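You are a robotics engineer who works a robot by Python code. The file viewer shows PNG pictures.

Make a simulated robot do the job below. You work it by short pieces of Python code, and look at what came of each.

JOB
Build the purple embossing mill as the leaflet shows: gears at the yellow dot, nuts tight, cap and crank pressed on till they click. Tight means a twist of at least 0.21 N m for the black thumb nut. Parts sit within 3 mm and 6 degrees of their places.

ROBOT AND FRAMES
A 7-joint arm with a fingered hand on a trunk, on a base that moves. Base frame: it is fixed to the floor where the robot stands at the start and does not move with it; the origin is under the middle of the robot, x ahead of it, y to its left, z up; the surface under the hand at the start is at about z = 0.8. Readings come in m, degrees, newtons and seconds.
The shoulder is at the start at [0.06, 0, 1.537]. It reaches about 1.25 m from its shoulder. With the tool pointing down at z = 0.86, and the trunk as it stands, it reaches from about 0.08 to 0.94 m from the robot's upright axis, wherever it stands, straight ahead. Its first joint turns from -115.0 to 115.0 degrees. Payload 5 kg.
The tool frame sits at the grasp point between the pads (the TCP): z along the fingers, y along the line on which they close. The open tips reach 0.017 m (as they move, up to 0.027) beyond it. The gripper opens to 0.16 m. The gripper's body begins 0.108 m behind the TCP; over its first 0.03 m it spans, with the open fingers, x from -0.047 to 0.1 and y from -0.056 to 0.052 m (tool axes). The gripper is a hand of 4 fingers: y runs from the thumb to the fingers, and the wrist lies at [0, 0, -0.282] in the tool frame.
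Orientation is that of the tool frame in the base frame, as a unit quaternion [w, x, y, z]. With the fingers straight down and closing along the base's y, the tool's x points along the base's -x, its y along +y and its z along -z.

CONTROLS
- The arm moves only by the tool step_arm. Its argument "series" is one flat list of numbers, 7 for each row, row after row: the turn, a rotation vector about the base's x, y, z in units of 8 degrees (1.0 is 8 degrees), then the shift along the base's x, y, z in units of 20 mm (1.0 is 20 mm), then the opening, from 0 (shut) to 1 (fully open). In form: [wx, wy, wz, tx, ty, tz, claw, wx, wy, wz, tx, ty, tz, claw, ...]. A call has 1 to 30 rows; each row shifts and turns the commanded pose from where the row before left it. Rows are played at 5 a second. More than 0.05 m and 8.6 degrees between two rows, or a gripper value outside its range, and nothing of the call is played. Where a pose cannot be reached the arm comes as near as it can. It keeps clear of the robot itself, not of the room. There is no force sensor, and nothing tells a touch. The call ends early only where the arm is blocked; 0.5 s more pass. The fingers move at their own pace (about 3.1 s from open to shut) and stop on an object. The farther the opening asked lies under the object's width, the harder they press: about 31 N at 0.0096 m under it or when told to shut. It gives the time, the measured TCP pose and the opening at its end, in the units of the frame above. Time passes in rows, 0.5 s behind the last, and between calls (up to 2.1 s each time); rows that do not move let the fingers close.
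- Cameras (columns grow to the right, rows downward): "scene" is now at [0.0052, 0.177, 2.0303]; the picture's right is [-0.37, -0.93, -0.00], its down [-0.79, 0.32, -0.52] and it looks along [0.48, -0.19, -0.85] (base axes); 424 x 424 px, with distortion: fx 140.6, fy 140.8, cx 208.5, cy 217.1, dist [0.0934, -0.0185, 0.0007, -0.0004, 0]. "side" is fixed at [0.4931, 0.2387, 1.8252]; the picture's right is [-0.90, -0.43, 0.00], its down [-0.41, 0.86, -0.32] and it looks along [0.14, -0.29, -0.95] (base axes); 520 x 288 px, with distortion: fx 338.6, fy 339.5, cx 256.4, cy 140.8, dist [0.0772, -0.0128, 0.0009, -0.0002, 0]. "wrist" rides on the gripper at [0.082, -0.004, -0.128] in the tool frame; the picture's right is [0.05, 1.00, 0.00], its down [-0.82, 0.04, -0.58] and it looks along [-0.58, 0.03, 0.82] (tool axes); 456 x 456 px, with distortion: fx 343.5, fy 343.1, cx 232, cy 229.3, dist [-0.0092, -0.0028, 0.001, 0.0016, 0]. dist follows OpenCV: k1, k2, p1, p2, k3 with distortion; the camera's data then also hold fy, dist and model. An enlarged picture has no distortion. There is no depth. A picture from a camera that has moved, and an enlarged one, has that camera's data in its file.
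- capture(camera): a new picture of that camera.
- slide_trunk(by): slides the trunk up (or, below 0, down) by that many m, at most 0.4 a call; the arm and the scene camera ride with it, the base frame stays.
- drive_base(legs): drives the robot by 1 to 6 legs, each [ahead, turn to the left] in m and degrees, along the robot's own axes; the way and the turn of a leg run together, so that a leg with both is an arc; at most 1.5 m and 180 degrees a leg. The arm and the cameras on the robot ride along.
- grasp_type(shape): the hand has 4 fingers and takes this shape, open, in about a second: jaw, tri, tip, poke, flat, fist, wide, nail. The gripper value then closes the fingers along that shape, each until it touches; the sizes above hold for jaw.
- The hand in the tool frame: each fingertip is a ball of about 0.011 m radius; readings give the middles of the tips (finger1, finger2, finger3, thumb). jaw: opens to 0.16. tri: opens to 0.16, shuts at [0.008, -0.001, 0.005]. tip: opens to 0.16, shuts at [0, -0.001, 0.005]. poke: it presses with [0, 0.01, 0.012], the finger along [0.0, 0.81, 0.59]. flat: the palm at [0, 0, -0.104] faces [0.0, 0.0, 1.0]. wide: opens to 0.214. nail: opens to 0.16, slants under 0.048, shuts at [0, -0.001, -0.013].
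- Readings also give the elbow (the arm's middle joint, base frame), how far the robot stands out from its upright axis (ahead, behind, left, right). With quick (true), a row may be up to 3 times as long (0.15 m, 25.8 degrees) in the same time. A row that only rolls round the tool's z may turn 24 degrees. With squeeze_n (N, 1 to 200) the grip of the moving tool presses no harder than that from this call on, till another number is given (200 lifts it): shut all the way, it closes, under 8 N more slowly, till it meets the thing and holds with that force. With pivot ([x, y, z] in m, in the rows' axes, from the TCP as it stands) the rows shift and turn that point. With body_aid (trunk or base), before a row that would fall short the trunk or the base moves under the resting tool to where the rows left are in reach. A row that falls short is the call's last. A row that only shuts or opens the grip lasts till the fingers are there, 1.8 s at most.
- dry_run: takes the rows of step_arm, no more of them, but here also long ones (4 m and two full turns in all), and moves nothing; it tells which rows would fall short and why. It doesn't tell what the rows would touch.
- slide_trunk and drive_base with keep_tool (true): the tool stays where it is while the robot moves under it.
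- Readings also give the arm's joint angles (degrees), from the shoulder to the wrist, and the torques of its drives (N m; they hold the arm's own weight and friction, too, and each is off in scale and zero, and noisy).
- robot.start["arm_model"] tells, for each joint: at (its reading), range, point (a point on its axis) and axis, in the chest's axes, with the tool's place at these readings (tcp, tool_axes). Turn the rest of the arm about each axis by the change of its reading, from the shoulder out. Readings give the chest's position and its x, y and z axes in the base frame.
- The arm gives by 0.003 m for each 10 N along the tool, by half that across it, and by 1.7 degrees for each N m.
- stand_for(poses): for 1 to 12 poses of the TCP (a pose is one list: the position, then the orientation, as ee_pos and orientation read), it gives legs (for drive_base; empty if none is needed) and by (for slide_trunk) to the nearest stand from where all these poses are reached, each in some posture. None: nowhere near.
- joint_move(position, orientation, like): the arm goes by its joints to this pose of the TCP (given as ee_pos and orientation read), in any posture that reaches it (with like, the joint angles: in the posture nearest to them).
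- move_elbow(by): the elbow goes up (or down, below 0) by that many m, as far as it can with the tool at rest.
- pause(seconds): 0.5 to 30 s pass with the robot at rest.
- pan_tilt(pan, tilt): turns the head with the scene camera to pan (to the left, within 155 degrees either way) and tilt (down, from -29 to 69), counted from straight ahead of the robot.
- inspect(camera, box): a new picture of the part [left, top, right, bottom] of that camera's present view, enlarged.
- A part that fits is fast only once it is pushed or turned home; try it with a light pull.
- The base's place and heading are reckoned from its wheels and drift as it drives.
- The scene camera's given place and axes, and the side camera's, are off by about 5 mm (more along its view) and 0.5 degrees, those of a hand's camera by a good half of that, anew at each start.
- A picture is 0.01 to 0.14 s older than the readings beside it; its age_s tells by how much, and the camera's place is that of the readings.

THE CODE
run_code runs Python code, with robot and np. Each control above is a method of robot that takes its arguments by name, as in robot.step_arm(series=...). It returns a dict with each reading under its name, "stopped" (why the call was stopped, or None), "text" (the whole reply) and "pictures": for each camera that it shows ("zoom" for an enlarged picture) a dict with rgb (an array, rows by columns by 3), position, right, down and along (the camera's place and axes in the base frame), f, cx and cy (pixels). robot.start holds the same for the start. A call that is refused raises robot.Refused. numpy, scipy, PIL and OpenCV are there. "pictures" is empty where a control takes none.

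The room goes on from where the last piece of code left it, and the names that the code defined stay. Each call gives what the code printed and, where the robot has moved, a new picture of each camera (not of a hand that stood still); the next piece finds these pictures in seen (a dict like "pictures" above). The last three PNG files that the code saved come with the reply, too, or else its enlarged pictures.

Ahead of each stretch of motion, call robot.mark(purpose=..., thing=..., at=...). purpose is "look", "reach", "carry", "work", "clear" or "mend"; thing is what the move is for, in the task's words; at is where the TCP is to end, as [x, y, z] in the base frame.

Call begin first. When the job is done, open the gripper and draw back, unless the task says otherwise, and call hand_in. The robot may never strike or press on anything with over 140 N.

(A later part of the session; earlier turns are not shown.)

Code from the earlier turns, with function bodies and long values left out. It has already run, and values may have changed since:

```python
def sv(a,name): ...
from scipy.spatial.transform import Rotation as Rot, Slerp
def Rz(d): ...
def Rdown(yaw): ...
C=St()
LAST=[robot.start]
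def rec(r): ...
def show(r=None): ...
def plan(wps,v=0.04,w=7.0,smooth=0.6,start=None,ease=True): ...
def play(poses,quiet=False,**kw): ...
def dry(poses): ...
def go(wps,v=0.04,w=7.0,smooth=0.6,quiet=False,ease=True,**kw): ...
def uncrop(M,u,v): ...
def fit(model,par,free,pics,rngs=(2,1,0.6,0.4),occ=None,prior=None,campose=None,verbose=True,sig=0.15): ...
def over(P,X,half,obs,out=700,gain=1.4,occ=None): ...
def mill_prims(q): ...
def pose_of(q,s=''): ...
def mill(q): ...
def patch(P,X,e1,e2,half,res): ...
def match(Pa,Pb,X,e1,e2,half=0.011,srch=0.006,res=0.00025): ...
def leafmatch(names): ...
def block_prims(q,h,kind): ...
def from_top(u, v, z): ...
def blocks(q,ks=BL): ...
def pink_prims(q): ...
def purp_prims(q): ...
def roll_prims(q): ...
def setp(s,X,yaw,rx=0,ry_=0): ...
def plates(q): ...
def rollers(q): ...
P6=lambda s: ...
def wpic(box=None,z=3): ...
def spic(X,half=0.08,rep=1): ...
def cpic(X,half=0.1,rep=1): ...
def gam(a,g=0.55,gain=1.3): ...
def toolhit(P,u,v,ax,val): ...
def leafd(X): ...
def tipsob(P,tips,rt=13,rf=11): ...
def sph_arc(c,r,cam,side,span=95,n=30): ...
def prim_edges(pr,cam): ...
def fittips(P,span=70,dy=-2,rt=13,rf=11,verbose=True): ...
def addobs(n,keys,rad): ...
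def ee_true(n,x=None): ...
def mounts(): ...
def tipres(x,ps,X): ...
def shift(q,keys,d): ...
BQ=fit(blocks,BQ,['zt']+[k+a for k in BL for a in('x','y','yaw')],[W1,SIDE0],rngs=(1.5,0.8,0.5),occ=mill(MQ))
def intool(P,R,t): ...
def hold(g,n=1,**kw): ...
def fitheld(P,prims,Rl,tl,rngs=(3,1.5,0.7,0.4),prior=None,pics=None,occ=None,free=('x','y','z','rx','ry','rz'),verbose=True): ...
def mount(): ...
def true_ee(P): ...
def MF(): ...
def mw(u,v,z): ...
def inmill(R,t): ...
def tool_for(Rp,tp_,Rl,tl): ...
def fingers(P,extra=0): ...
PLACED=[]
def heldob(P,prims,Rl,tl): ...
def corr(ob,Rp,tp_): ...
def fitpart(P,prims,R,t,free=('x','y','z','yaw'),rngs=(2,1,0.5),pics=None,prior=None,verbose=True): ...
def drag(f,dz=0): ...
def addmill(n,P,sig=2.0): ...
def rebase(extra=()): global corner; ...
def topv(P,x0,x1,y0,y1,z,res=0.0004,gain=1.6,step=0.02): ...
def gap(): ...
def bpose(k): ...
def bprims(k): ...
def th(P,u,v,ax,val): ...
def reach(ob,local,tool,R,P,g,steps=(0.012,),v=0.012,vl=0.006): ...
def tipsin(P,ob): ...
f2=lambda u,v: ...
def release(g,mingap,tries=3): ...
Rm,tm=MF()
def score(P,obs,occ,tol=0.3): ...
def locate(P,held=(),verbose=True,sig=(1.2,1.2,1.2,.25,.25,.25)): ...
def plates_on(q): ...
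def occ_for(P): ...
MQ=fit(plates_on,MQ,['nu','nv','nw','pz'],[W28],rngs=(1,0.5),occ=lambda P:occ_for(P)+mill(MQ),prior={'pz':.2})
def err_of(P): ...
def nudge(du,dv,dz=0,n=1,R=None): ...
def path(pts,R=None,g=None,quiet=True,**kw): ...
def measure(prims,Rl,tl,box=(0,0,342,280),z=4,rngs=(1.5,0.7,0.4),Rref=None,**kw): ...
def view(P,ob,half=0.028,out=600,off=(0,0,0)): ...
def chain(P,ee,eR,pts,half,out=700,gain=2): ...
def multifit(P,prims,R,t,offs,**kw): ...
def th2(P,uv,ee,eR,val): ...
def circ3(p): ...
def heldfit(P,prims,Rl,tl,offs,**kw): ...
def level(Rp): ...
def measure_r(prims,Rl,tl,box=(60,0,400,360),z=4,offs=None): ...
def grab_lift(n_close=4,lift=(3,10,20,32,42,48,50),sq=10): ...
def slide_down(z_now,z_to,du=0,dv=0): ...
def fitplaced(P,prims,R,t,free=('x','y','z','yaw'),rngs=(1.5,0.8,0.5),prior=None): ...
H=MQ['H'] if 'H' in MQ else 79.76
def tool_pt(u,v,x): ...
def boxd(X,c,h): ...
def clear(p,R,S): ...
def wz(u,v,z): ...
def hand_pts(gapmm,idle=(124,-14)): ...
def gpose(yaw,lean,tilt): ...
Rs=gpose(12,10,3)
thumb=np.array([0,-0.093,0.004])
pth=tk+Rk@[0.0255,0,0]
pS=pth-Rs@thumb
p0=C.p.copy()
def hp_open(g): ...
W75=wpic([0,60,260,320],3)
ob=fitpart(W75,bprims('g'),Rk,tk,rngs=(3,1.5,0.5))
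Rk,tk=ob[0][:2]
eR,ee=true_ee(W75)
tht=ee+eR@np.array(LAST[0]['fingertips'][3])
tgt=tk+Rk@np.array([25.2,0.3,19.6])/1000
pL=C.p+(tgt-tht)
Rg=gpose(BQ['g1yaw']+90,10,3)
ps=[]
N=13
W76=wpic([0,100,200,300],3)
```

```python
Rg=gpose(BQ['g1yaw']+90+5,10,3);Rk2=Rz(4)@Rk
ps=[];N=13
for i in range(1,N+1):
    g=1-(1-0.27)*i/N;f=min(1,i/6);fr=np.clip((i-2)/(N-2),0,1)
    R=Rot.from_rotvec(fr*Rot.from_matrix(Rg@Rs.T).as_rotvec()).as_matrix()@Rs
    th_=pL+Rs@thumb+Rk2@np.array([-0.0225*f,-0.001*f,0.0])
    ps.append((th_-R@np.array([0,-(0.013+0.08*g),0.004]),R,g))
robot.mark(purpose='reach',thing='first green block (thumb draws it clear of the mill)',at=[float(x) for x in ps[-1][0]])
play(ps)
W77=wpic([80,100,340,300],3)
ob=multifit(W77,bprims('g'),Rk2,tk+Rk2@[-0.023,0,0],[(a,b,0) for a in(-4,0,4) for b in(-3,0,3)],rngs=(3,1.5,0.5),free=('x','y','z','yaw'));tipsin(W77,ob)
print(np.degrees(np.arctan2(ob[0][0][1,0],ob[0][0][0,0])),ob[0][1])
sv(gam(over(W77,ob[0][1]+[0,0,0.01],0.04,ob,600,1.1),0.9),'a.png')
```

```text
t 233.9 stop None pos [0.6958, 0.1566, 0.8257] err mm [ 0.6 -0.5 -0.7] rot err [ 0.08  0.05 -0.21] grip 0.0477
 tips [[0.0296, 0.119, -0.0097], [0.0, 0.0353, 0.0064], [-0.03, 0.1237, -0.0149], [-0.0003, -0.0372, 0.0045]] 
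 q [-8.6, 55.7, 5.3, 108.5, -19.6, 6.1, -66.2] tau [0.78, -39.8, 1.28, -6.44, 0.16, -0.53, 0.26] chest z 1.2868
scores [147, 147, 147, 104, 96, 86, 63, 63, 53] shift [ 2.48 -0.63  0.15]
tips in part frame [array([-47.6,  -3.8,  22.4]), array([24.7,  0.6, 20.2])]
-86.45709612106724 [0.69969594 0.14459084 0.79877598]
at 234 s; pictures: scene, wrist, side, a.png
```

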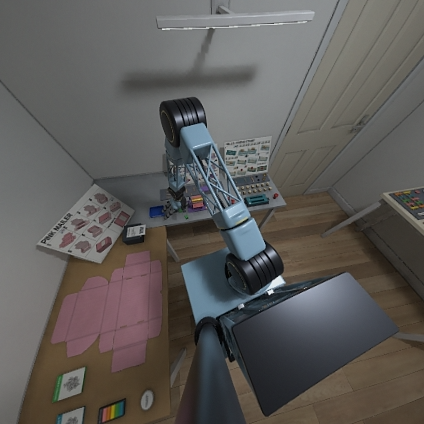

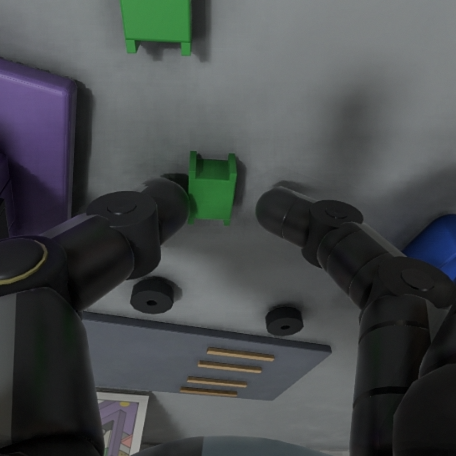

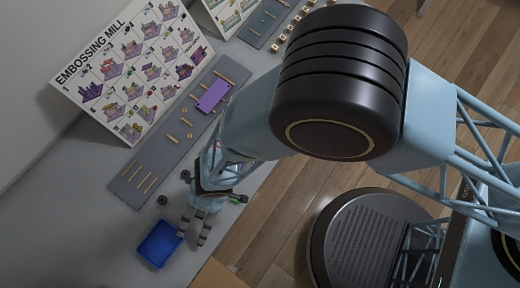

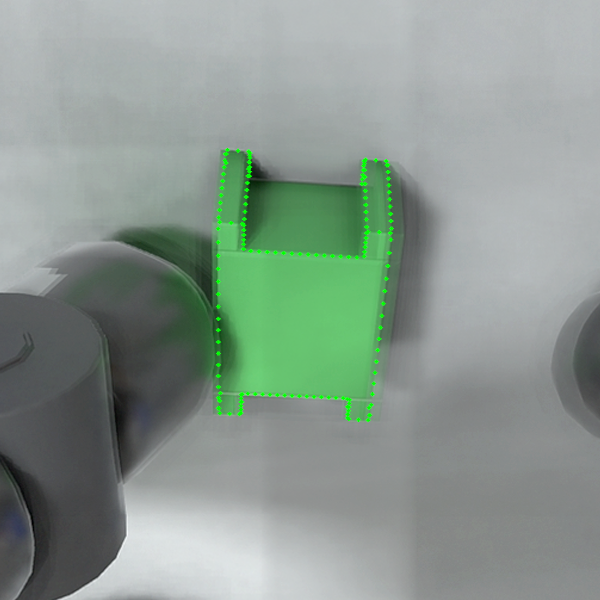

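```python
Rk,tk=ob[0][:2];eR,ee=true_ee(W77);off=C.p-ee
Rg=gpose(3.6,10,2.5)
pg=tk+Rk@np.array([0,0,16.6])/1000-Rg@np.array([0,-0.0008,0.005])+off
print(Rm.T@(pg-C.p)*1000,clear(pg-off,Rg,hand_pts(22)))
p0=C.p.copy()
play([(p0+(pg-p0)*0.35,Rg,0.23),(p0+(pg-p0)*0.7,Rg,0.19),(pg,Rg,0.17)],quiet=True)
robot.mark(purpose='carry',thing='first green block',at=[float(x) for x in mw(-55,0,100)])
Rl=Rg.T@Rk;tl=np.array([0,-0.8,5.0])-Rl@[0,0,16.6]
p0=C.p.copy()
play([(p0+[0,0,0.00005*(i+1)],C.R,0.0) for i in range(3)]+[(p0+[0,0.0001*h,h/1000],C.R,0.0) for h in (3,10,20,32,42,48,50)],squeeze_n=8)
W78=wpic([130,100,330,280],4)
Rl,tl,ob=fitheld(W78,bprims('g'),Rl,tl,occ=fingers(W78,-1));tipsin(W78,ob)
print('tilt',np.degrees(np.arcsin(ob[0][0][2,:2])))
sv(gam(over(W78,ob[0][1]+[0,0,0.01],0.03,ob,500,1.1,occ=fingers(W78,-1)),0.9),'a.png')
```

```text
[10.72239484  4.43300067 -5.12090459] (np.float64(-0.06864052065640891), np.float64(25.00873377581415))
t 238.7 stop None pos [0.698, 0.1503, 0.8725] err mm [ 0.3 -0.5  1.2] rot err [ 0.07  0.06 -0.15] grip 0.0212
 tips [[0.03, 0.0956, 0.0042], [-0.0004, 0.0168, 0.0048], [-0.0292, 0.0959, 0.004], [-0.0007, -0.0231, 0.0027]] 
 q [-8.6, 50.7, 5.2, 110.3, -18.2, 9.2, -64.0] tau [0.95, -37.9, 1.54, -8.05, 0.04, -0.33, 0.25] chest z 1.2868
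x=3.10(0.13) y=-2.29(0.04) z=21.27(0.19) rx=0.98(0.16) ry=-0.94(0.19) rz=0.29(0.07)
  wrist n=154 med=0.04mm
  in tool: t [ 3.1  -2.29 21.27] rot [ -4.41   9.83 -89.53]
tips in part frame [array([-18.1,   0.7,  17.9]), array([21.9,  1. , 17.7])]
tilt [0.79349896 0.97614051]
at 239 s; pictures: scene, wrist, side, a.png
```

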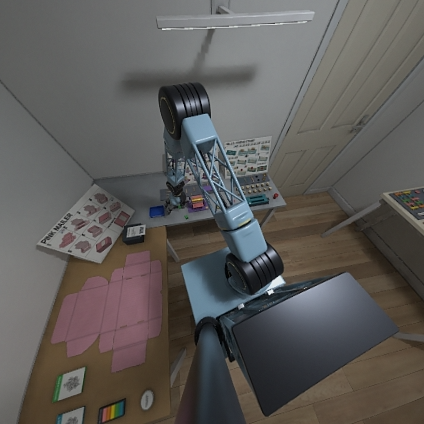

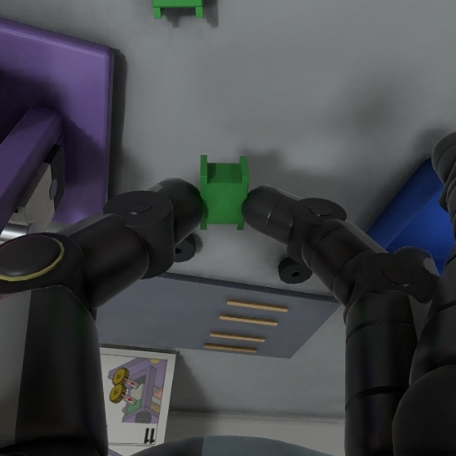

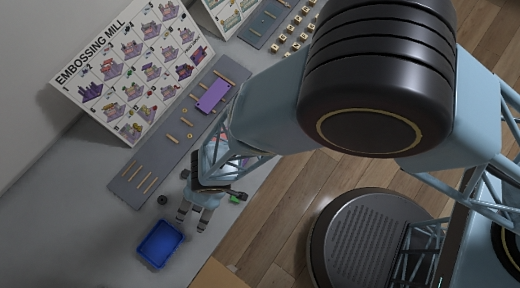

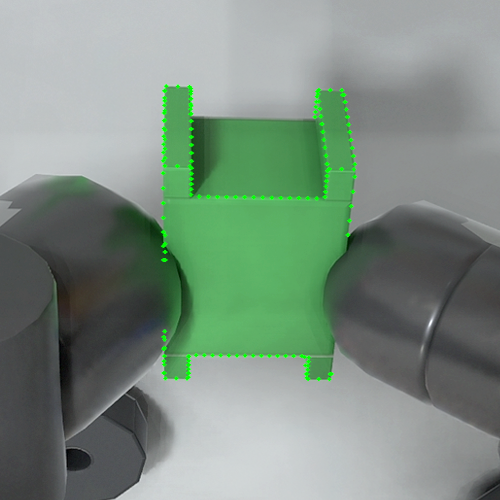

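```python
pT,RT=tool_for(Rm,mw(-55.15-0.3,0.2,H+5),Rl,tl);print(pT)
robot.mark(purpose='carry',thing='first green block',at=[float(x) for x in pT])
ps=plan([(C.p+[0.002,-0.005,0.06],None,0),(pT+[-0.008,0.03,0.032],RT,0),(pT+[-0.001,0.002,0.02],RT,0,0.02),(pT,RT,0,0.008)],v=0.03)
dry(ps);print([round(clear(p,R,hand_pts(17))[0]) for p,R,g in ps]);play(ps)
W79,Rl,tl,ob=measure(bprims('g'),Rl,tl)
sv(view(W79,ob,0.028,600,(0,-6,4)),'a.png')
```

```text
[0.70999139 0.05548007 0.91848201]
11 rows: every row is in reach
[33, 47, 48, 39, 29, 22, 17, 13, 11, 10, 10]
t 241.1 stop None pos [0.7099, 0.0553, 0.9189] err mm [-0.1 -0.2  0.4] rot err [ 0.18 -0.13 -0.14] grip 0.0212
 tips [[0.03, 0.0956, 0.0042], [-0.0004, 0.0168, 0.0048], [-0.0292, 0.0959, 0.004], [-0.0007, -0.0231, 0.0027]] 
 q [0.6, 45.8, 6.0, 111.6, -12.3, 13.3, -65.3] tau [-0.07, -37.86, 1.92, -8.52, 0.1, -0.31, 0.34] chest z 1.2868
in tool [ 3.2  -2.32 21.16] [ -4.5   10.01 -89.54] | PART in mill [-54.64   0.28  83.74] rot [-0.17  0.07 -0.05] | arm err [ 0.82  0.19 -1.1 ] TCP-read [ 0.1 -0.7 -1.5]
at 241 s; pictures: scene, wrist, side, a.png
```

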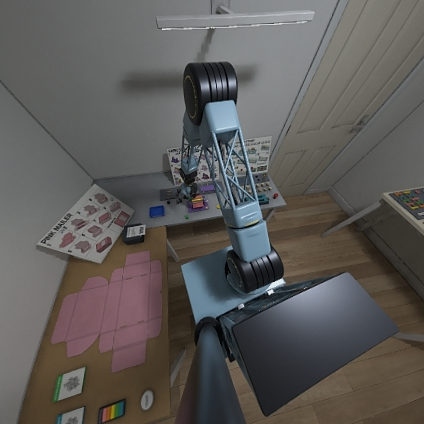

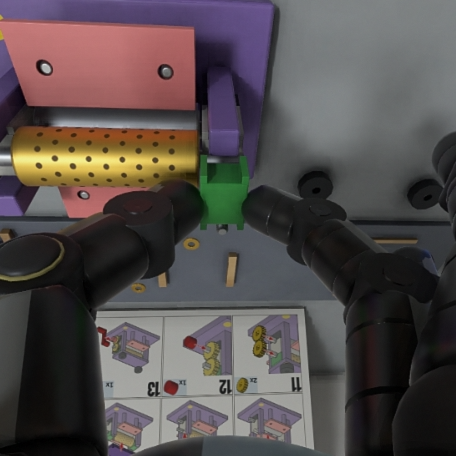

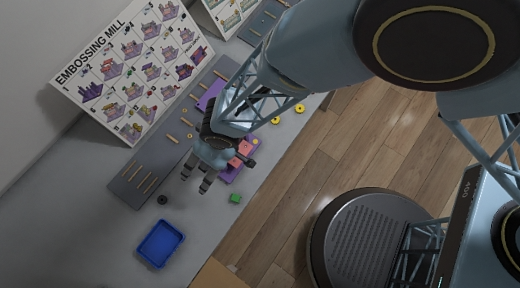

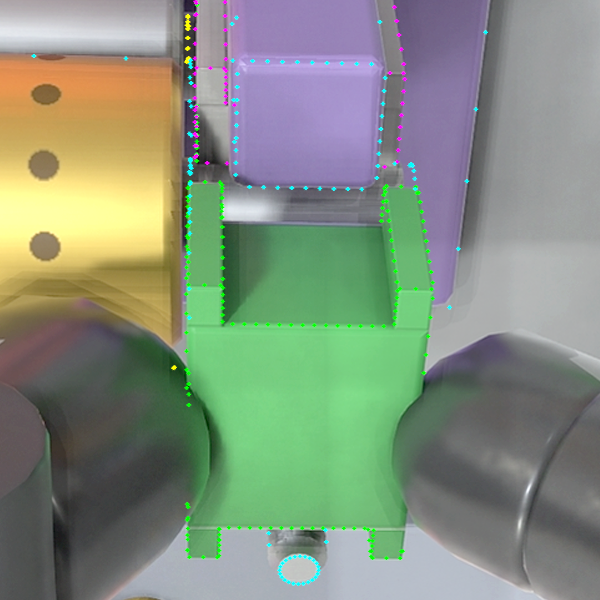

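```python
path([(-0.6,-0.1,-1),(-0.65,-0.15,-2.7)])
W80,Rl,tl,ob=measure(bprims('g'),Rl,tl)
sv(view(W80,ob,0.028,600,(0,-6,4)),'a.png')
LF=wpic([90,300,320,445],6);a=LF.rgb[::-1,::-1];print(a.shape);sv(gam(np.ascontiguousarray(a),0.8),'b.png')
```

```text
in tool [ 3.16 -2.32 20.99] [ -4.23   9.77 -89.55] | PART in mill [-55.03   0.56  81.01] rot [ 0.26  0.15 -0.01] | arm err [ 1.1   0.56 -1.31] TCP-read [-0.9 -0.4 -1.7]
(878, 1388, 3)
at 242 s; pictures: scene, wrist, side, a.png, b.png
```

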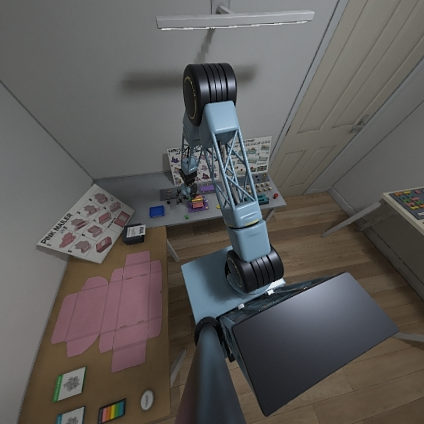

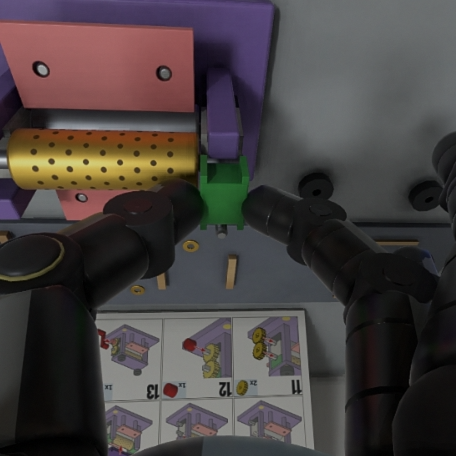

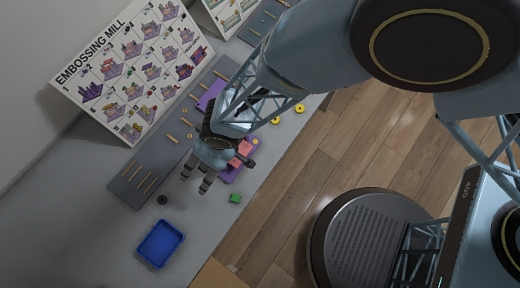

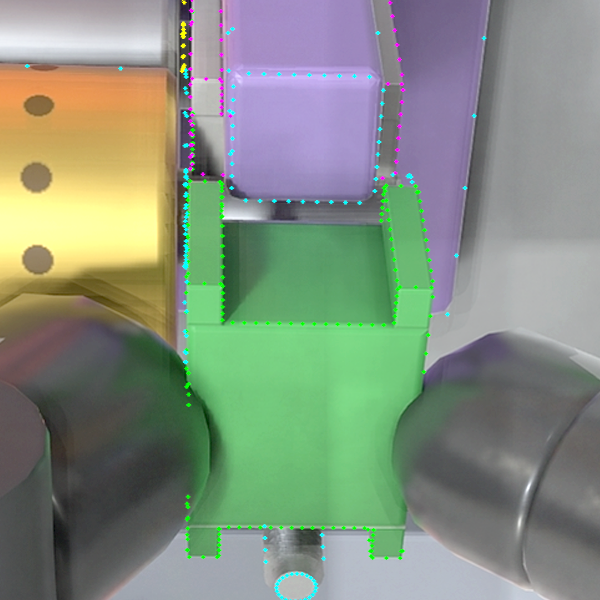

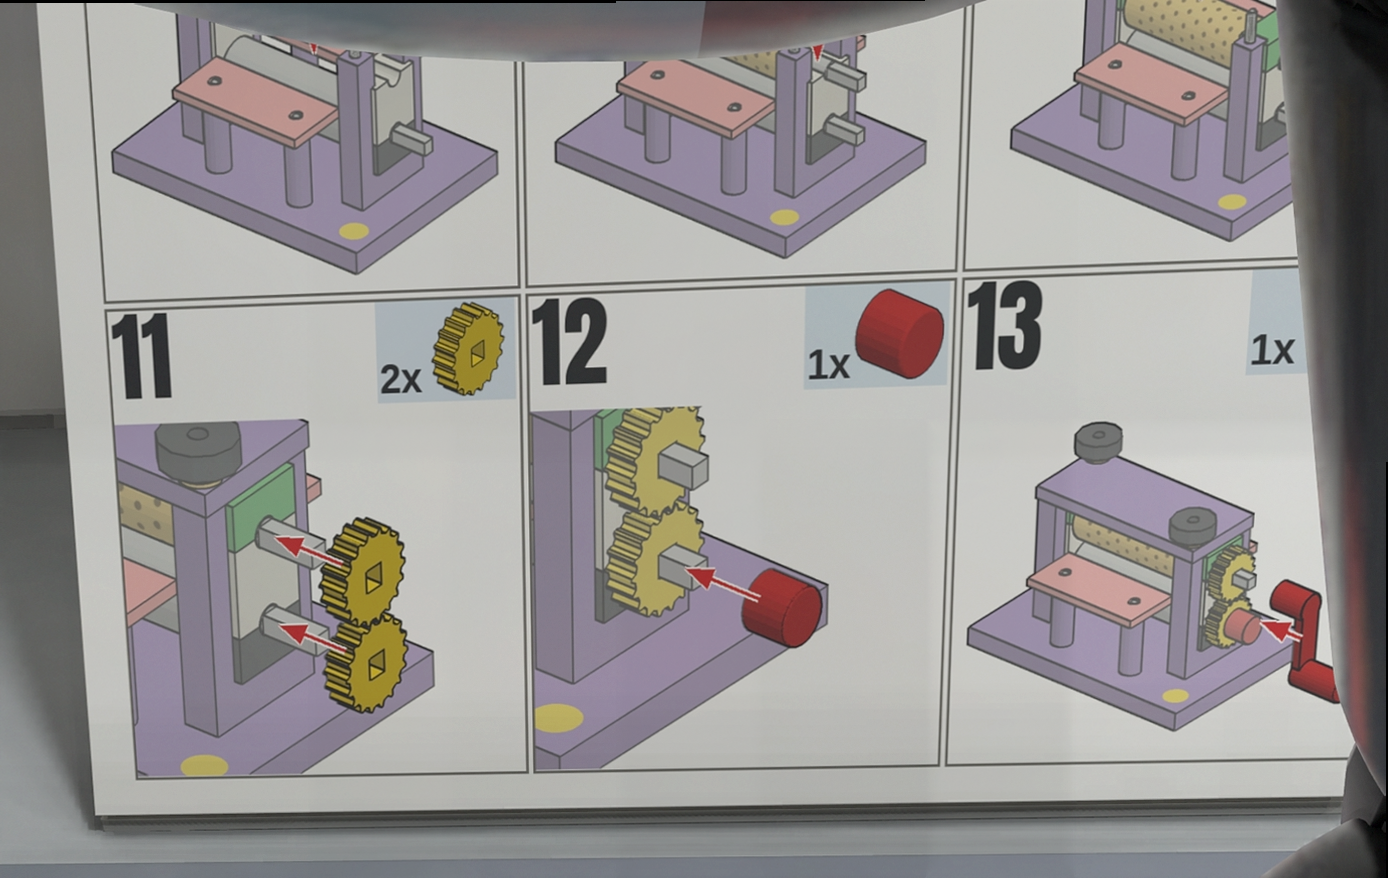

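```python
path([(-0.15,-0.5,-0.6),(-0.15,-0.5,-2.5),(-0.15,-0.5,-4.3),(-0.15,-0.5,-5.2)])
W81,Rl,tl,ob=measure(bprims('g'),Rl,tl)
sv(view(W81,ob,0.028,600,(0,-6,4)),'a.png')
```

```text
in tool [ 2.57 -2.51 21.08] [ -2.2    9.12 -89.98] | PART in mill [-55.43  -0.2   76.75] rot [ 1.97 -0.87  0.16] | arm err [ 0.63 -0.28 -0.37] TCP-read [-0.4 -0.7 -2. ]
at 243 s; pictures: scene, wrist, side, a.png
```

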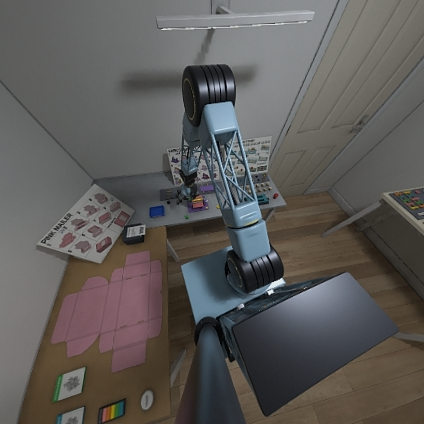

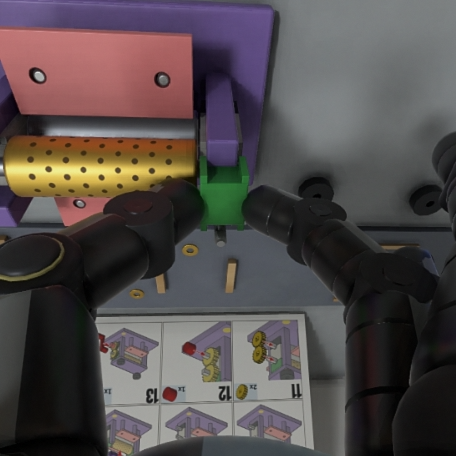

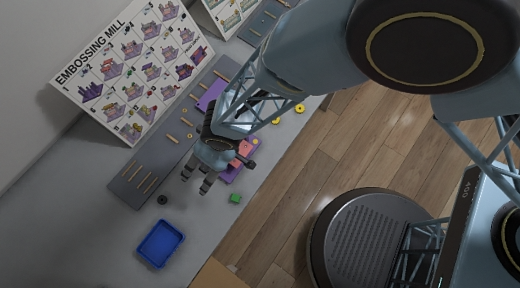

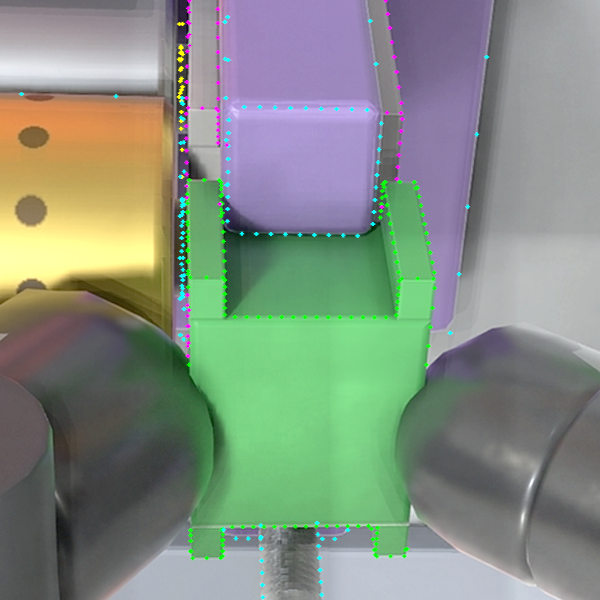

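```python
robot.mark(purpose='clear',thing='first green block',at=[float(x) for x in C.p+[0,0,0.04]])
release(0.19,26)
W82=wpic([0,0,342,280],4);locate(W82)
o=fitplaced(W82,bprims('g'),Rm,mw(-55.15,0,63.6))
sv(view(W82,o,0.028,600,(0,-6,12)),'a.png')
```

```text
gap 24.700000000000003
locate scores [531, 528, 527] TCP-read [-0.25 -0.23 -1.01] rot [0.15 0.02 0.28]
placed at [-55.28   0.37  63.51] [-0.   -0.    0.04]
at 245 s; pictures: scene, wrist, side, a.png
```

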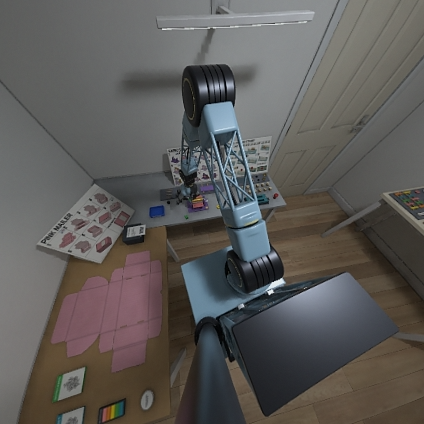

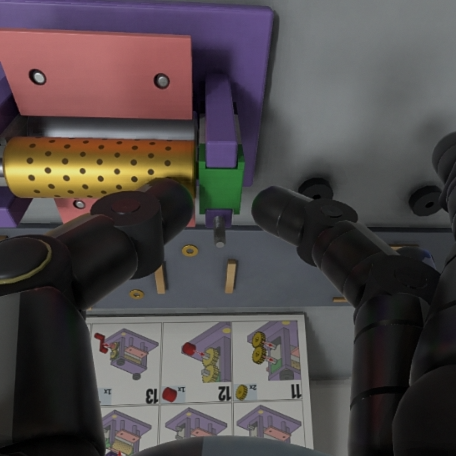

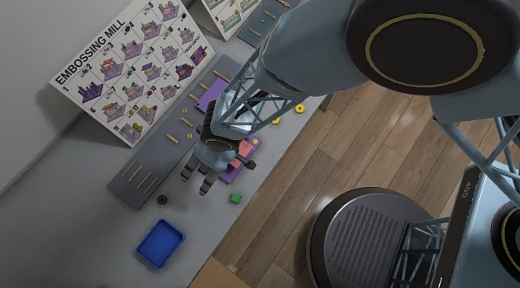

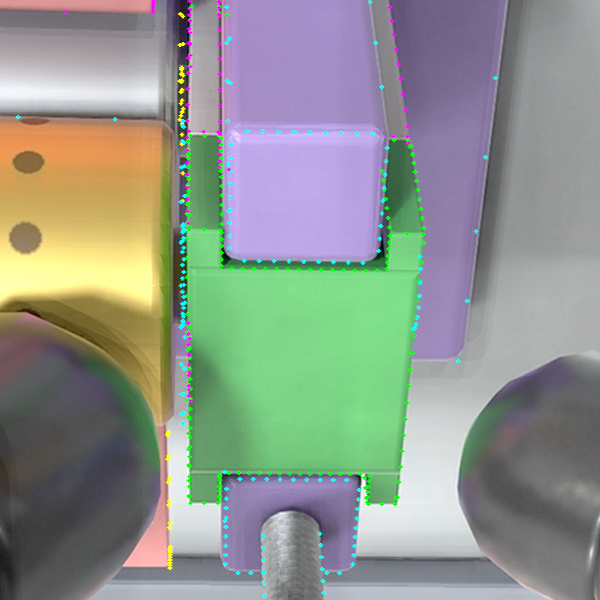

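```python
PLACED.append((Rm,mw(-55.2,0.2,63.5),bprims('g')))
Rk,tk=bpose('g2');print(tk,BQ['g2yaw'])
for skew in(0,4):
  for lean in(0,5,10):
    R=gpose(BQ['g2yaw']+90-skew,lean,2.5);p=tk+[0,0,0.0166]-R@[0,-0.0008,0.005]
    print(skew,lean,np.round(clear(p,R,hand_pts(28)),1),np.round(p+R@[-0.03,0.124,-0.014],3))
print([ (j['range']) for j in robot.start['arm_model']['joints']] if 'joints' in robot.start['arm_model'] else robot.start['arm_model'])
```

```text
[0.62122716 0.12311193 0.79826631] -83.54931531096247
0 0 [ 5.8 30. ] [0.637 0.25  0.839]
0 5 [ 9.8 27.3] [0.635 0.249 0.842]
0 10 [13.8 24.5] [0.633 0.249 0.844]
4 0 [ 9.3 30. ] [0.646 0.248 0.839]
4 5 [13.6 27.3] [0.644 0.248 0.842]
4 10 [17.7 24.5] [0.642 0.248 0.844]
{'at': [52.62, 46.6, 8.45, 118.61, -22.4, 16.27, -115.2], 'range': [[-112.0, 112.0], [-18.0, 155.0], [-147.0, 147.0], [2.0, 147.0], [-164.0, 164.0], [-115.0, 115.0], [-172.0, 172.0]], 'point': [[0.0599, 0.0002, -0.0999], [0.0599, 0.0002, 0.0001], [0.126, -0.0863, 0.103], [0.303, -0.3075, 0.312], [0.368, -0.3563, 0.1817], [0.4474, -0.3937, -0.1191], [0.4474, -0.3938, -0.1891]], 'axis': [[0.0001, -0.0001, -1.0], [0.7946, 0.6071, 0.0], [0.4411, -0.5773, 0.6871], [0.7248, 0.6807, 0.1067], [0.2535, -0.1194, -0.9599], [0.4259, 0.9048, -0.0001], [0.0, -0.0001, -1.0]], 'slides': [False, False, False, False, False, False, False], 'tcp': [0.4474, -0.3938, -0.4008], 'tool_axes': [[-1.0, 0.0001, 0.0], [0.0001, 1.0, -0.0001], [0.0, -0.0001, -1.0]]}
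at 245 s; pictures: none, as the robot has not moved
```

```python
Rg=gpose(BQ['g2yaw']+90-2,0,2.5);pg=tk+[0,0,0.0166]-Rg@[0,-0.0008,0.005]
robot.mark(purpose='reach',thing='second green block',at=[float(x) for x in pg])
ps=plan([(C.p+[-0.003,0.002,0.022],None,0.2,0.012),(np.array([0.66,0.10,0.94]),gpose(0,4,2.5),0.2),(pg+[0,0.002,0.07],Rg,0.2,0.022),(pg+[0,0,0.026],Rg,0.2,0.012)],v=0.025)
dry(ps);print([round(clear(p,R,hand_pts(31))[0]) for p,R,g in ps]);play(ps)
W83=wpic([100,60,350,280],3)
ob=fitpart(W83,bprims('g'),Rk,tk,rngs=(3,1.5,0.5));tipsin(W83,ob)
sv(gam(over(W83,tk+[0,0,0.01],0.04,ob,500,1.1),0.9),'a.png')
```

```text
14 rows: every row is in reach
[8, 17, 24, 26, 32, 34, 39, 41, 39, 34, 28, 22, 19, 19]
t 248.6 stop None pos [0.6206, 0.1236, 0.8449] err mm [-0.6 -0.1 -1. ] rot err [-0.09 -0.1  -0.21] grip 0.0318
 tips [[0.03, 0.1235, -0.014], [0.0005, 0.0267, 0.0056], [-0.0299, 0.125, -0.0148], [0.0002, -0.0294, 0.0039]] 
 q [-4.2, 51.9, 8.4, 114.3, -17.2, 14.3, -68.1] tau [1.13, -38.09, 1.4, -5.08, 0.04, -0.08, 0.23] chest z 1.2868
x=621.43(0.10) y=122.85(0.02) z=799.51(0.20) yaw=-0.26(0.07)
  wrist n=174 med=0.05mm
tips in part frame [array([-26.9,  -0.2,  42.1]), array([29.2, -1.9, 41.4])]
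at 249 s; pictures: scene, wrist, side, a.png
```

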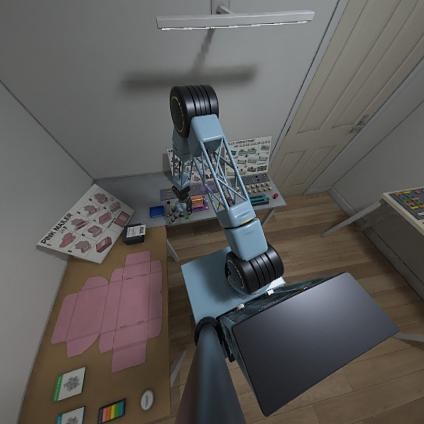

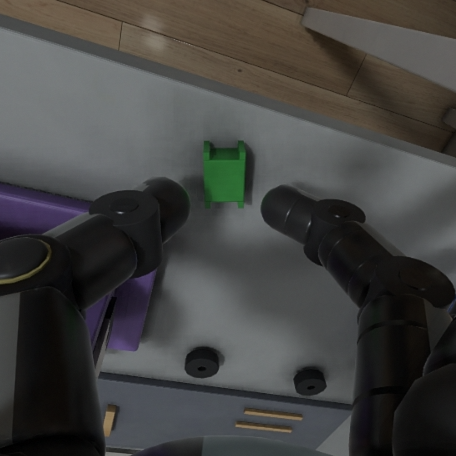

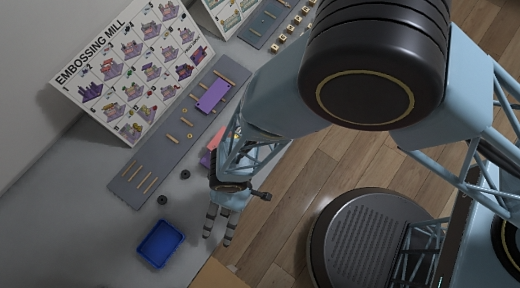

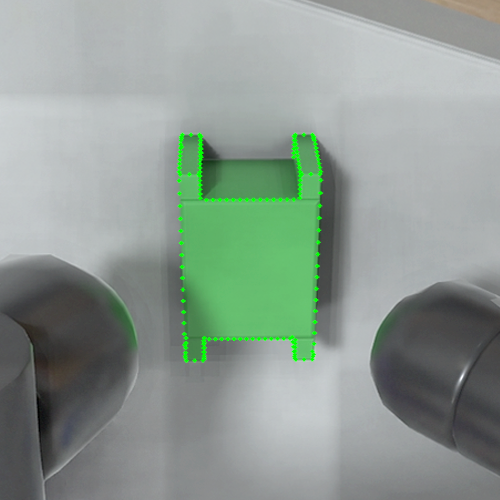

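```python
reach(ob,[0,0,16.6],[0,-0.8,5.0],Rg,W83,0.19)
Rl=Rg.T@ob[0][0];tl=np.array([0,-0.8,5.0])-Rl@[0,0,16.6]
robot.mark(purpose='carry',thing='second green block',at=[float(x) for x in mw(55,0,105)])
grab_lift(sq=8)
W84=wpic([130,100,330,280],4)
Rl,tl,ob=fitheld(W84,bprims('g'),Rl,tl,occ=fingers(W84,-1));tipsin(W84,ob)
print('tilt',np.degrees(np.arcsin(ob[0][0][2,:2])))
sv(gam(over(W84,ob[0][1]+[0,0,0.01],0.03,ob,500,1.1,occ=fingers(W84,-1)),0.9),'a.png')
```

```text
t 250.0 stop None pos [0.6218, 0.1245, 0.8196] err mm [ 0.   0.1 -1.4] rot err [-0.09 -0.1  -0.21] grip 0.0311
 tips [[0.03, 0.1235, -0.014], [0.0005, 0.0267, 0.0056], [-0.0299, 0.125, -0.0148], [0.0003, -0.0277, 0.0043]] 
 q [-4.8, 54.7, 7.7, 113.0, -17.6, 12.8, -67.8] tau [0.15, -39.03, 2.24, -6.31, 0.07, -0.12, 0.39] chest z 1.2868
t 253.5 stop None pos [0.6222, 0.1249, 0.8709] err mm [ 0.4  0.5 -0.1] rot err [-0.09 -0.1  -0.21] grip 0.018
 tips [[0.03, 0.0948, 0.0049], [-0.0001, 0.0167, 0.0063], [-0.0307, 0.1028, 0.0017], [0.0001, -0.0221, 0.0043]] 
 q [-3.4, 49.3, 9.5, 115.2, -17.3, 16.3, -67.9] tau [0.96, -36.34, 2.79, -6.6, 0.09, 0.09, 0.1] chest z 1.2868
x=0.47(0.13) y=-1.27(0.04) z=21.32(0.19) rx=-1.13(0.18) ry=-0.56(0.21) rz=0.20(0.09)
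  wrist n=146 med=0.04mm
  in tool: t [ 0.47 -1.27 21.32] rot [  1.51   0.67 -91.52]
tips in part frame [array([-17.6,   1.2,  15.4]), array([21.2, -0. , 16.5])]
tilt [-1.04896148  0.87778762]
at 254 s; pictures: scene, wrist, side, a.png
```

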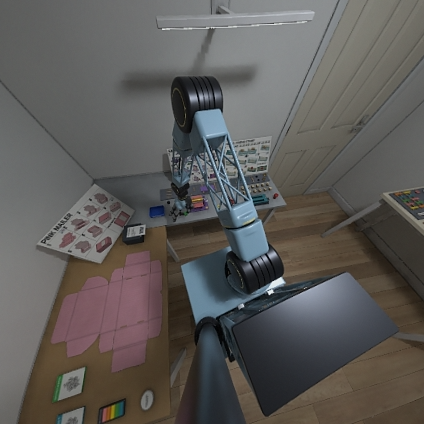

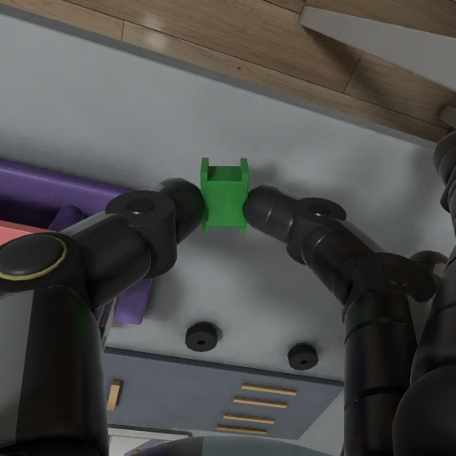

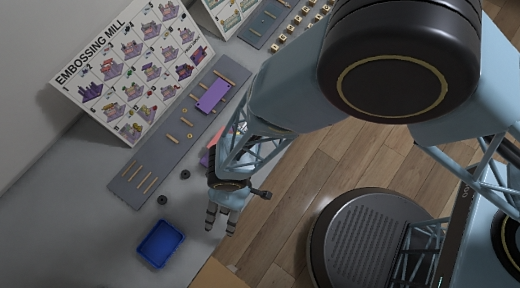

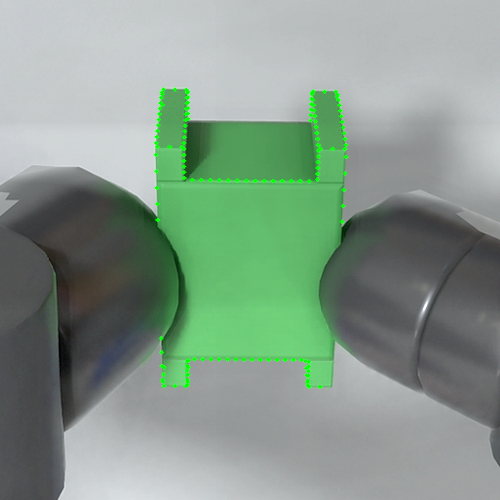

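```python
pT,RT=tool_for(Rm@Rz(180),mw(55.15+1.0,-1.8,H+6.3),Rl,tl);print(pT)
robot.mark(purpose='carry',thing='second green block',at=[float(x) for x in pT])
ps=plan([(np.array([0.63,0.115,0.935]),Rdown(-25),0),(np.array([0.665,0.04,0.958]),Rdown(-105),0),(pT+[0,0,0.03],RT,0),(pT,RT,0,0.012)],v=0.04,w=8)
dry(ps);print([round(clear(p,R,hand_pts(17,(95,4)))[0]) for p,R,g in ps]);play(ps)
W85,Rl,tl,ob=measure(bprims('g'),Rl,tl,Rref=Rz(180))
sv(view(W85,ob,0.028,600,(0,6,4)),'a.png')
```

```text
[ 0.68842938 -0.05581768  0.9195083 ]
29 rows: every row is in reach
[42, 48, 58, 65, 66, 64, 57, 51, 43, 32, 31, 36, 40, 42, 48, 50, 49, 46, 39, 33, 28, 26, 26, 26, 26, 18, 11, 9, 9]
t 259.6 stop None pos [0.6875, -0.0574, 0.9186] err mm [-0.9 -1.6 -0.9] rot err [-0.2   0.04 -0.2 ] grip 0.0173
 tips [[0.03, 0.0948, 0.0049], [-0.0002, 0.019, 0.006], [-0.0295, 0.103, 0.001], [0.0001, -0.0221, 0.0043]] 
 q [-21.8, 53.0, -34.2, 108.0, 48.9, 34.3, 57.6] tau [1.24, -37.97, -7.92, -7.23, 0.07, -0.22, 0.14] chest z 1.2867
in tool [ 0.55 -1.31 21.49] [  2.16   2.54 -91.39] | PART in mill [56.53 -0.23 83.75] rot [ 0.67  1.61 -0.13] | arm err [ 0.43  1.54 -2.15] TCP-read [ 2.4  0.9 -1.2]
at 260 s; pictures: scene, wrist, side, a.png
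```

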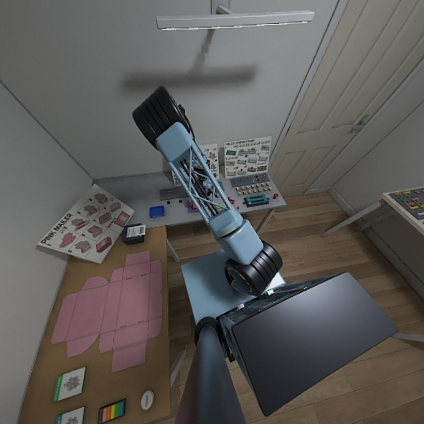

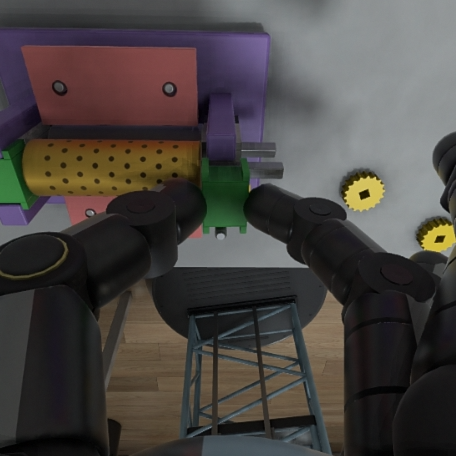

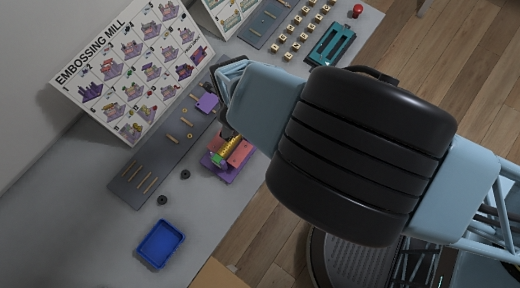

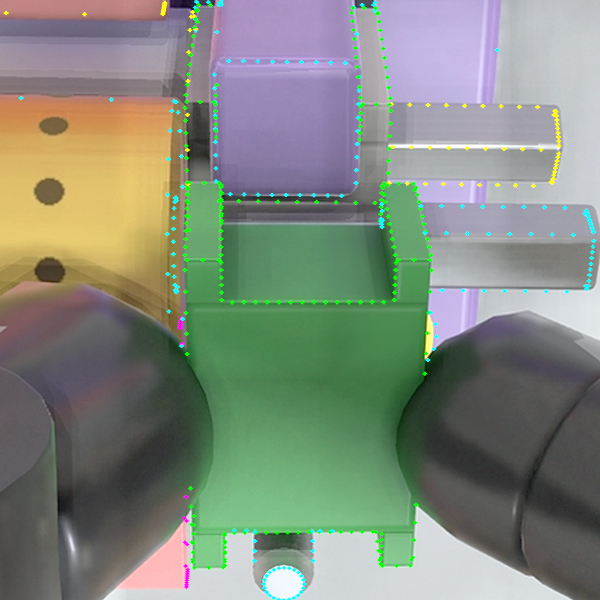

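```python
p,R=corr(ob,Rm@Rz(180),mw(55.35,0,81.0))
play([((p+C.p)/2,R,0),(p,R,0)],quiet=True)
W86,Rl,tl,ob=measure(bprims('g'),Rl,tl,Rref=Rz(180))
sv(view(W86,ob,0.028,600,(0,6,4)),'a.png')
```

```text
in tool [ 0.54 -1.32 21.51] [  2.19   2.59 -91.4 ] | PART in mill [54.25 -0.26 80.43] rot [ 0.07  0.31 -0.18] | arm err [-0.51  1.24 -2.71] TCP-read [ 0.6 -0.1 -1. ]
at 260 s; pictures: scene, wrist, side, a.png
```

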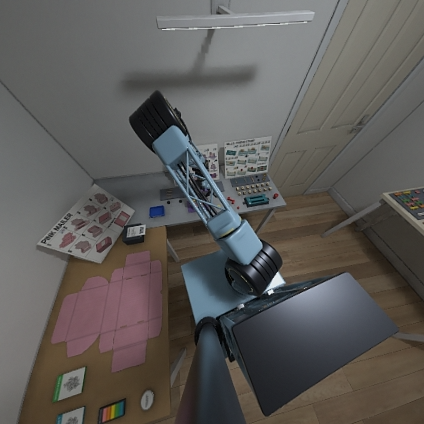

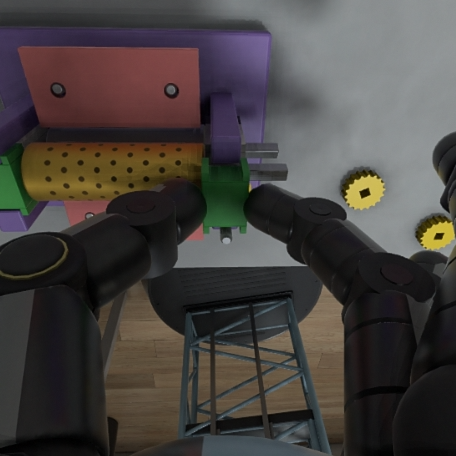

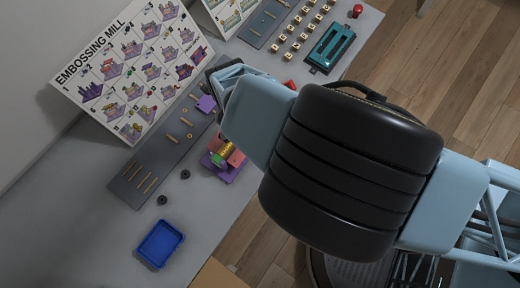

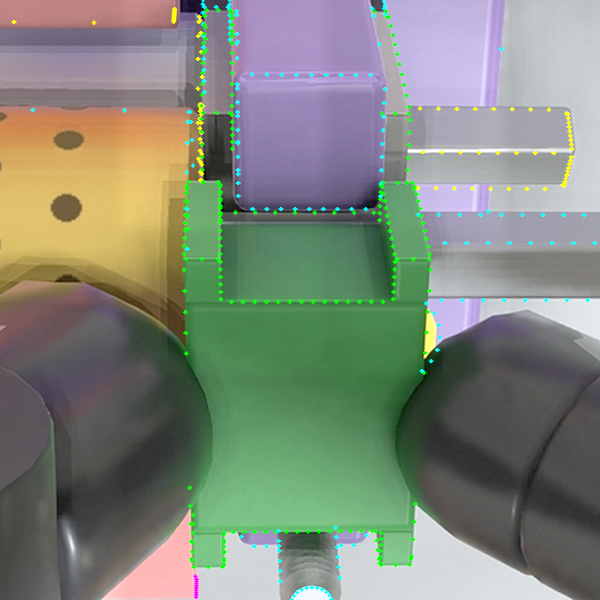

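```python
path([(0.55,0.1,0.0)])
W87,Rl,tl,ob=measure(bprims('g'),Rl,tl,Rref=Rz(180))
sv(view(W87,ob,0.028,600,(0,6,4)),'a.png')
```

```text
in tool [ 0.5  -1.34 21.56] [  2.29   2.63 -91.39] | PART in mill [54.39 -0.36 80.53] rot [ 0.05  0.44 -0.17] | arm err [-0.88  1.07 -2.56] TCP-read [ 0.7 -0.2 -1.1]
at 261 s; pictures: scene, wrist, side, a.png
```

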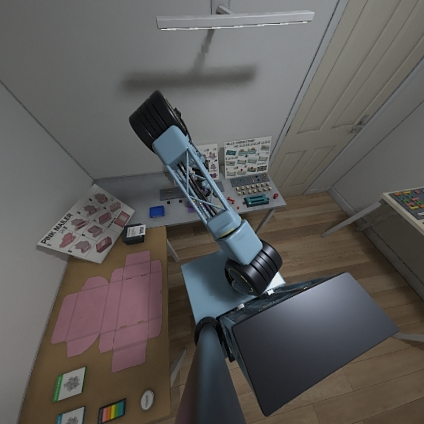

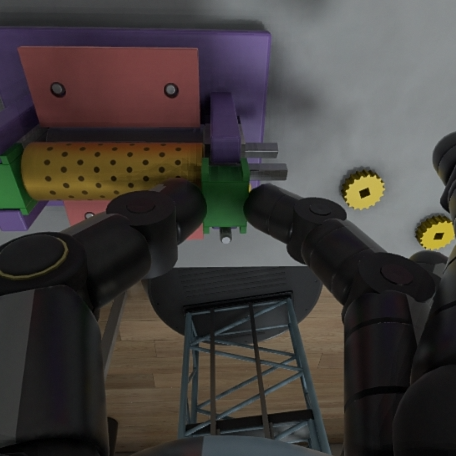

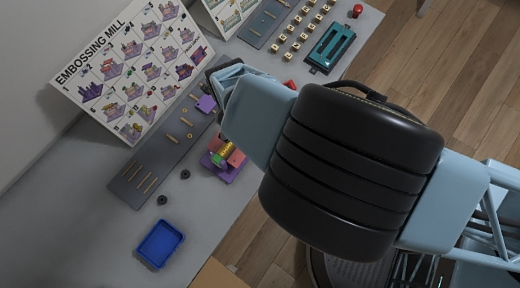

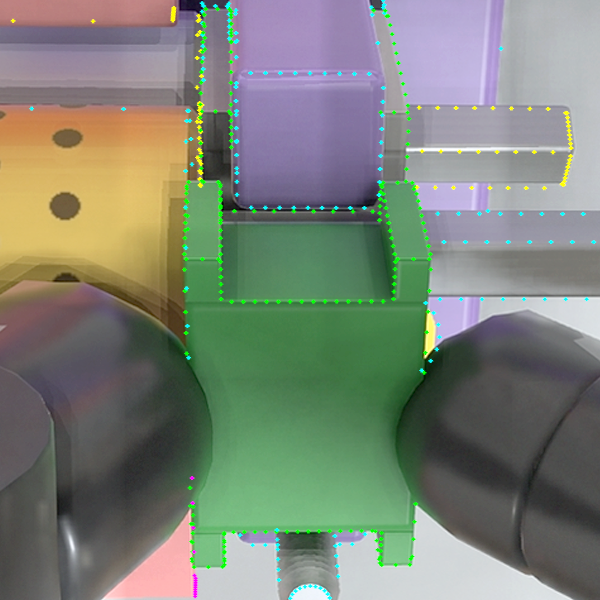

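```python
path([(0.55,0.15,0.0)])
W88,Rl,tl,ob=measure(bprims('g'),Rl,tl,Rref=Rz(180))
sv(view(W88,ob,0.028,600,(0,6,4)),'a.png')
```

```text
in tool [ 0.55 -1.31 21.49] [  2.13   2.51 -91.38] | PART in mill [55.52  0.76 80.55] rot [ 0.06  0.18 -0.17] | arm err [-0.37  2.   -2.6 ] TCP-read [ 0.7 -0.3 -1.4]
at 261 s; pictures: scene, wrist, side, a.png
```

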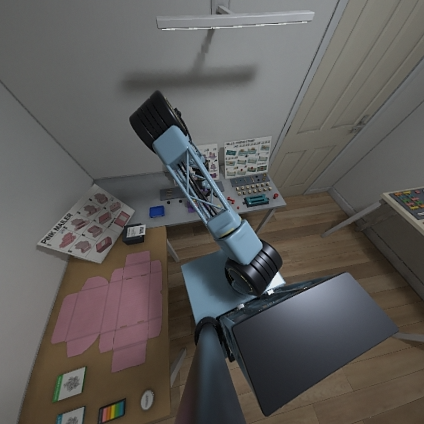

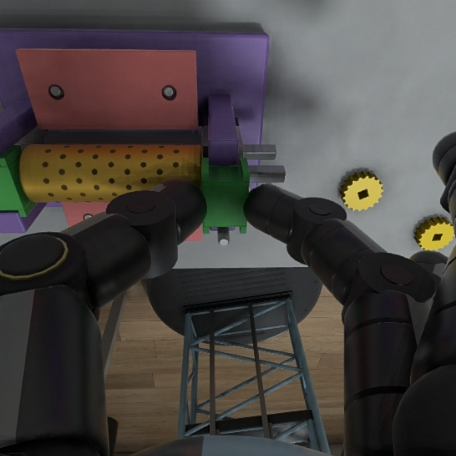

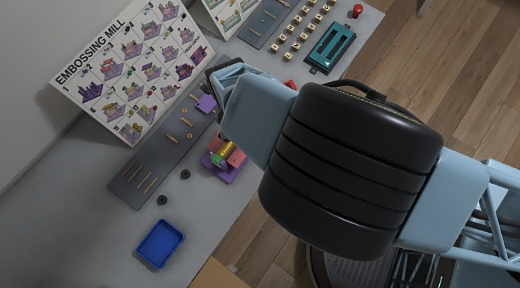

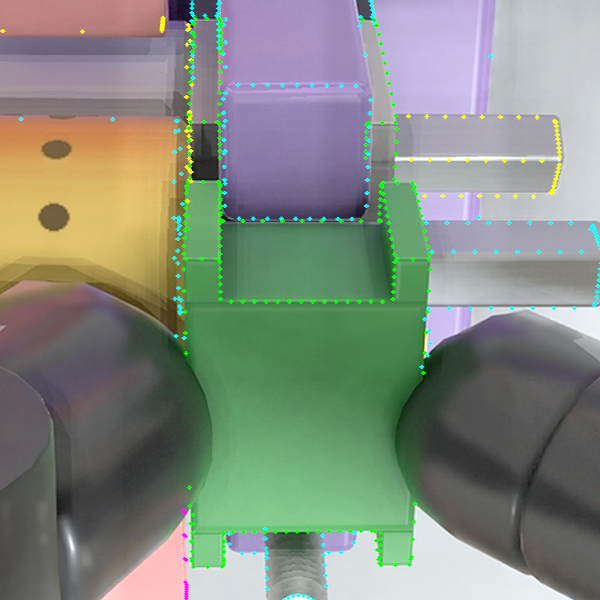

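```python
path([(0,-0.4,-0.8),(0,-0.4,-2.4),(0,-0.4,-3.8)])
W89,Rl,tl,ob=measure(bprims('g'),Rl,tl,Rref=Rz(180))
sv(view(W89,ob,0.028,600,(0,6,4)),'a.png')
```

```text
in tool [ 0.75 -1.4  21.33] [  1.99   3.07 -91.45] | PART in mill [55.5  -0.59 76.84] rot [ 0.63  0.44 -0.  ] | arm err [-0.29  0.8  -2.68] TCP-read [ 1.9  0.1 -1.4]
at 262 s; pictures: scene, wrist, side, a.png
```

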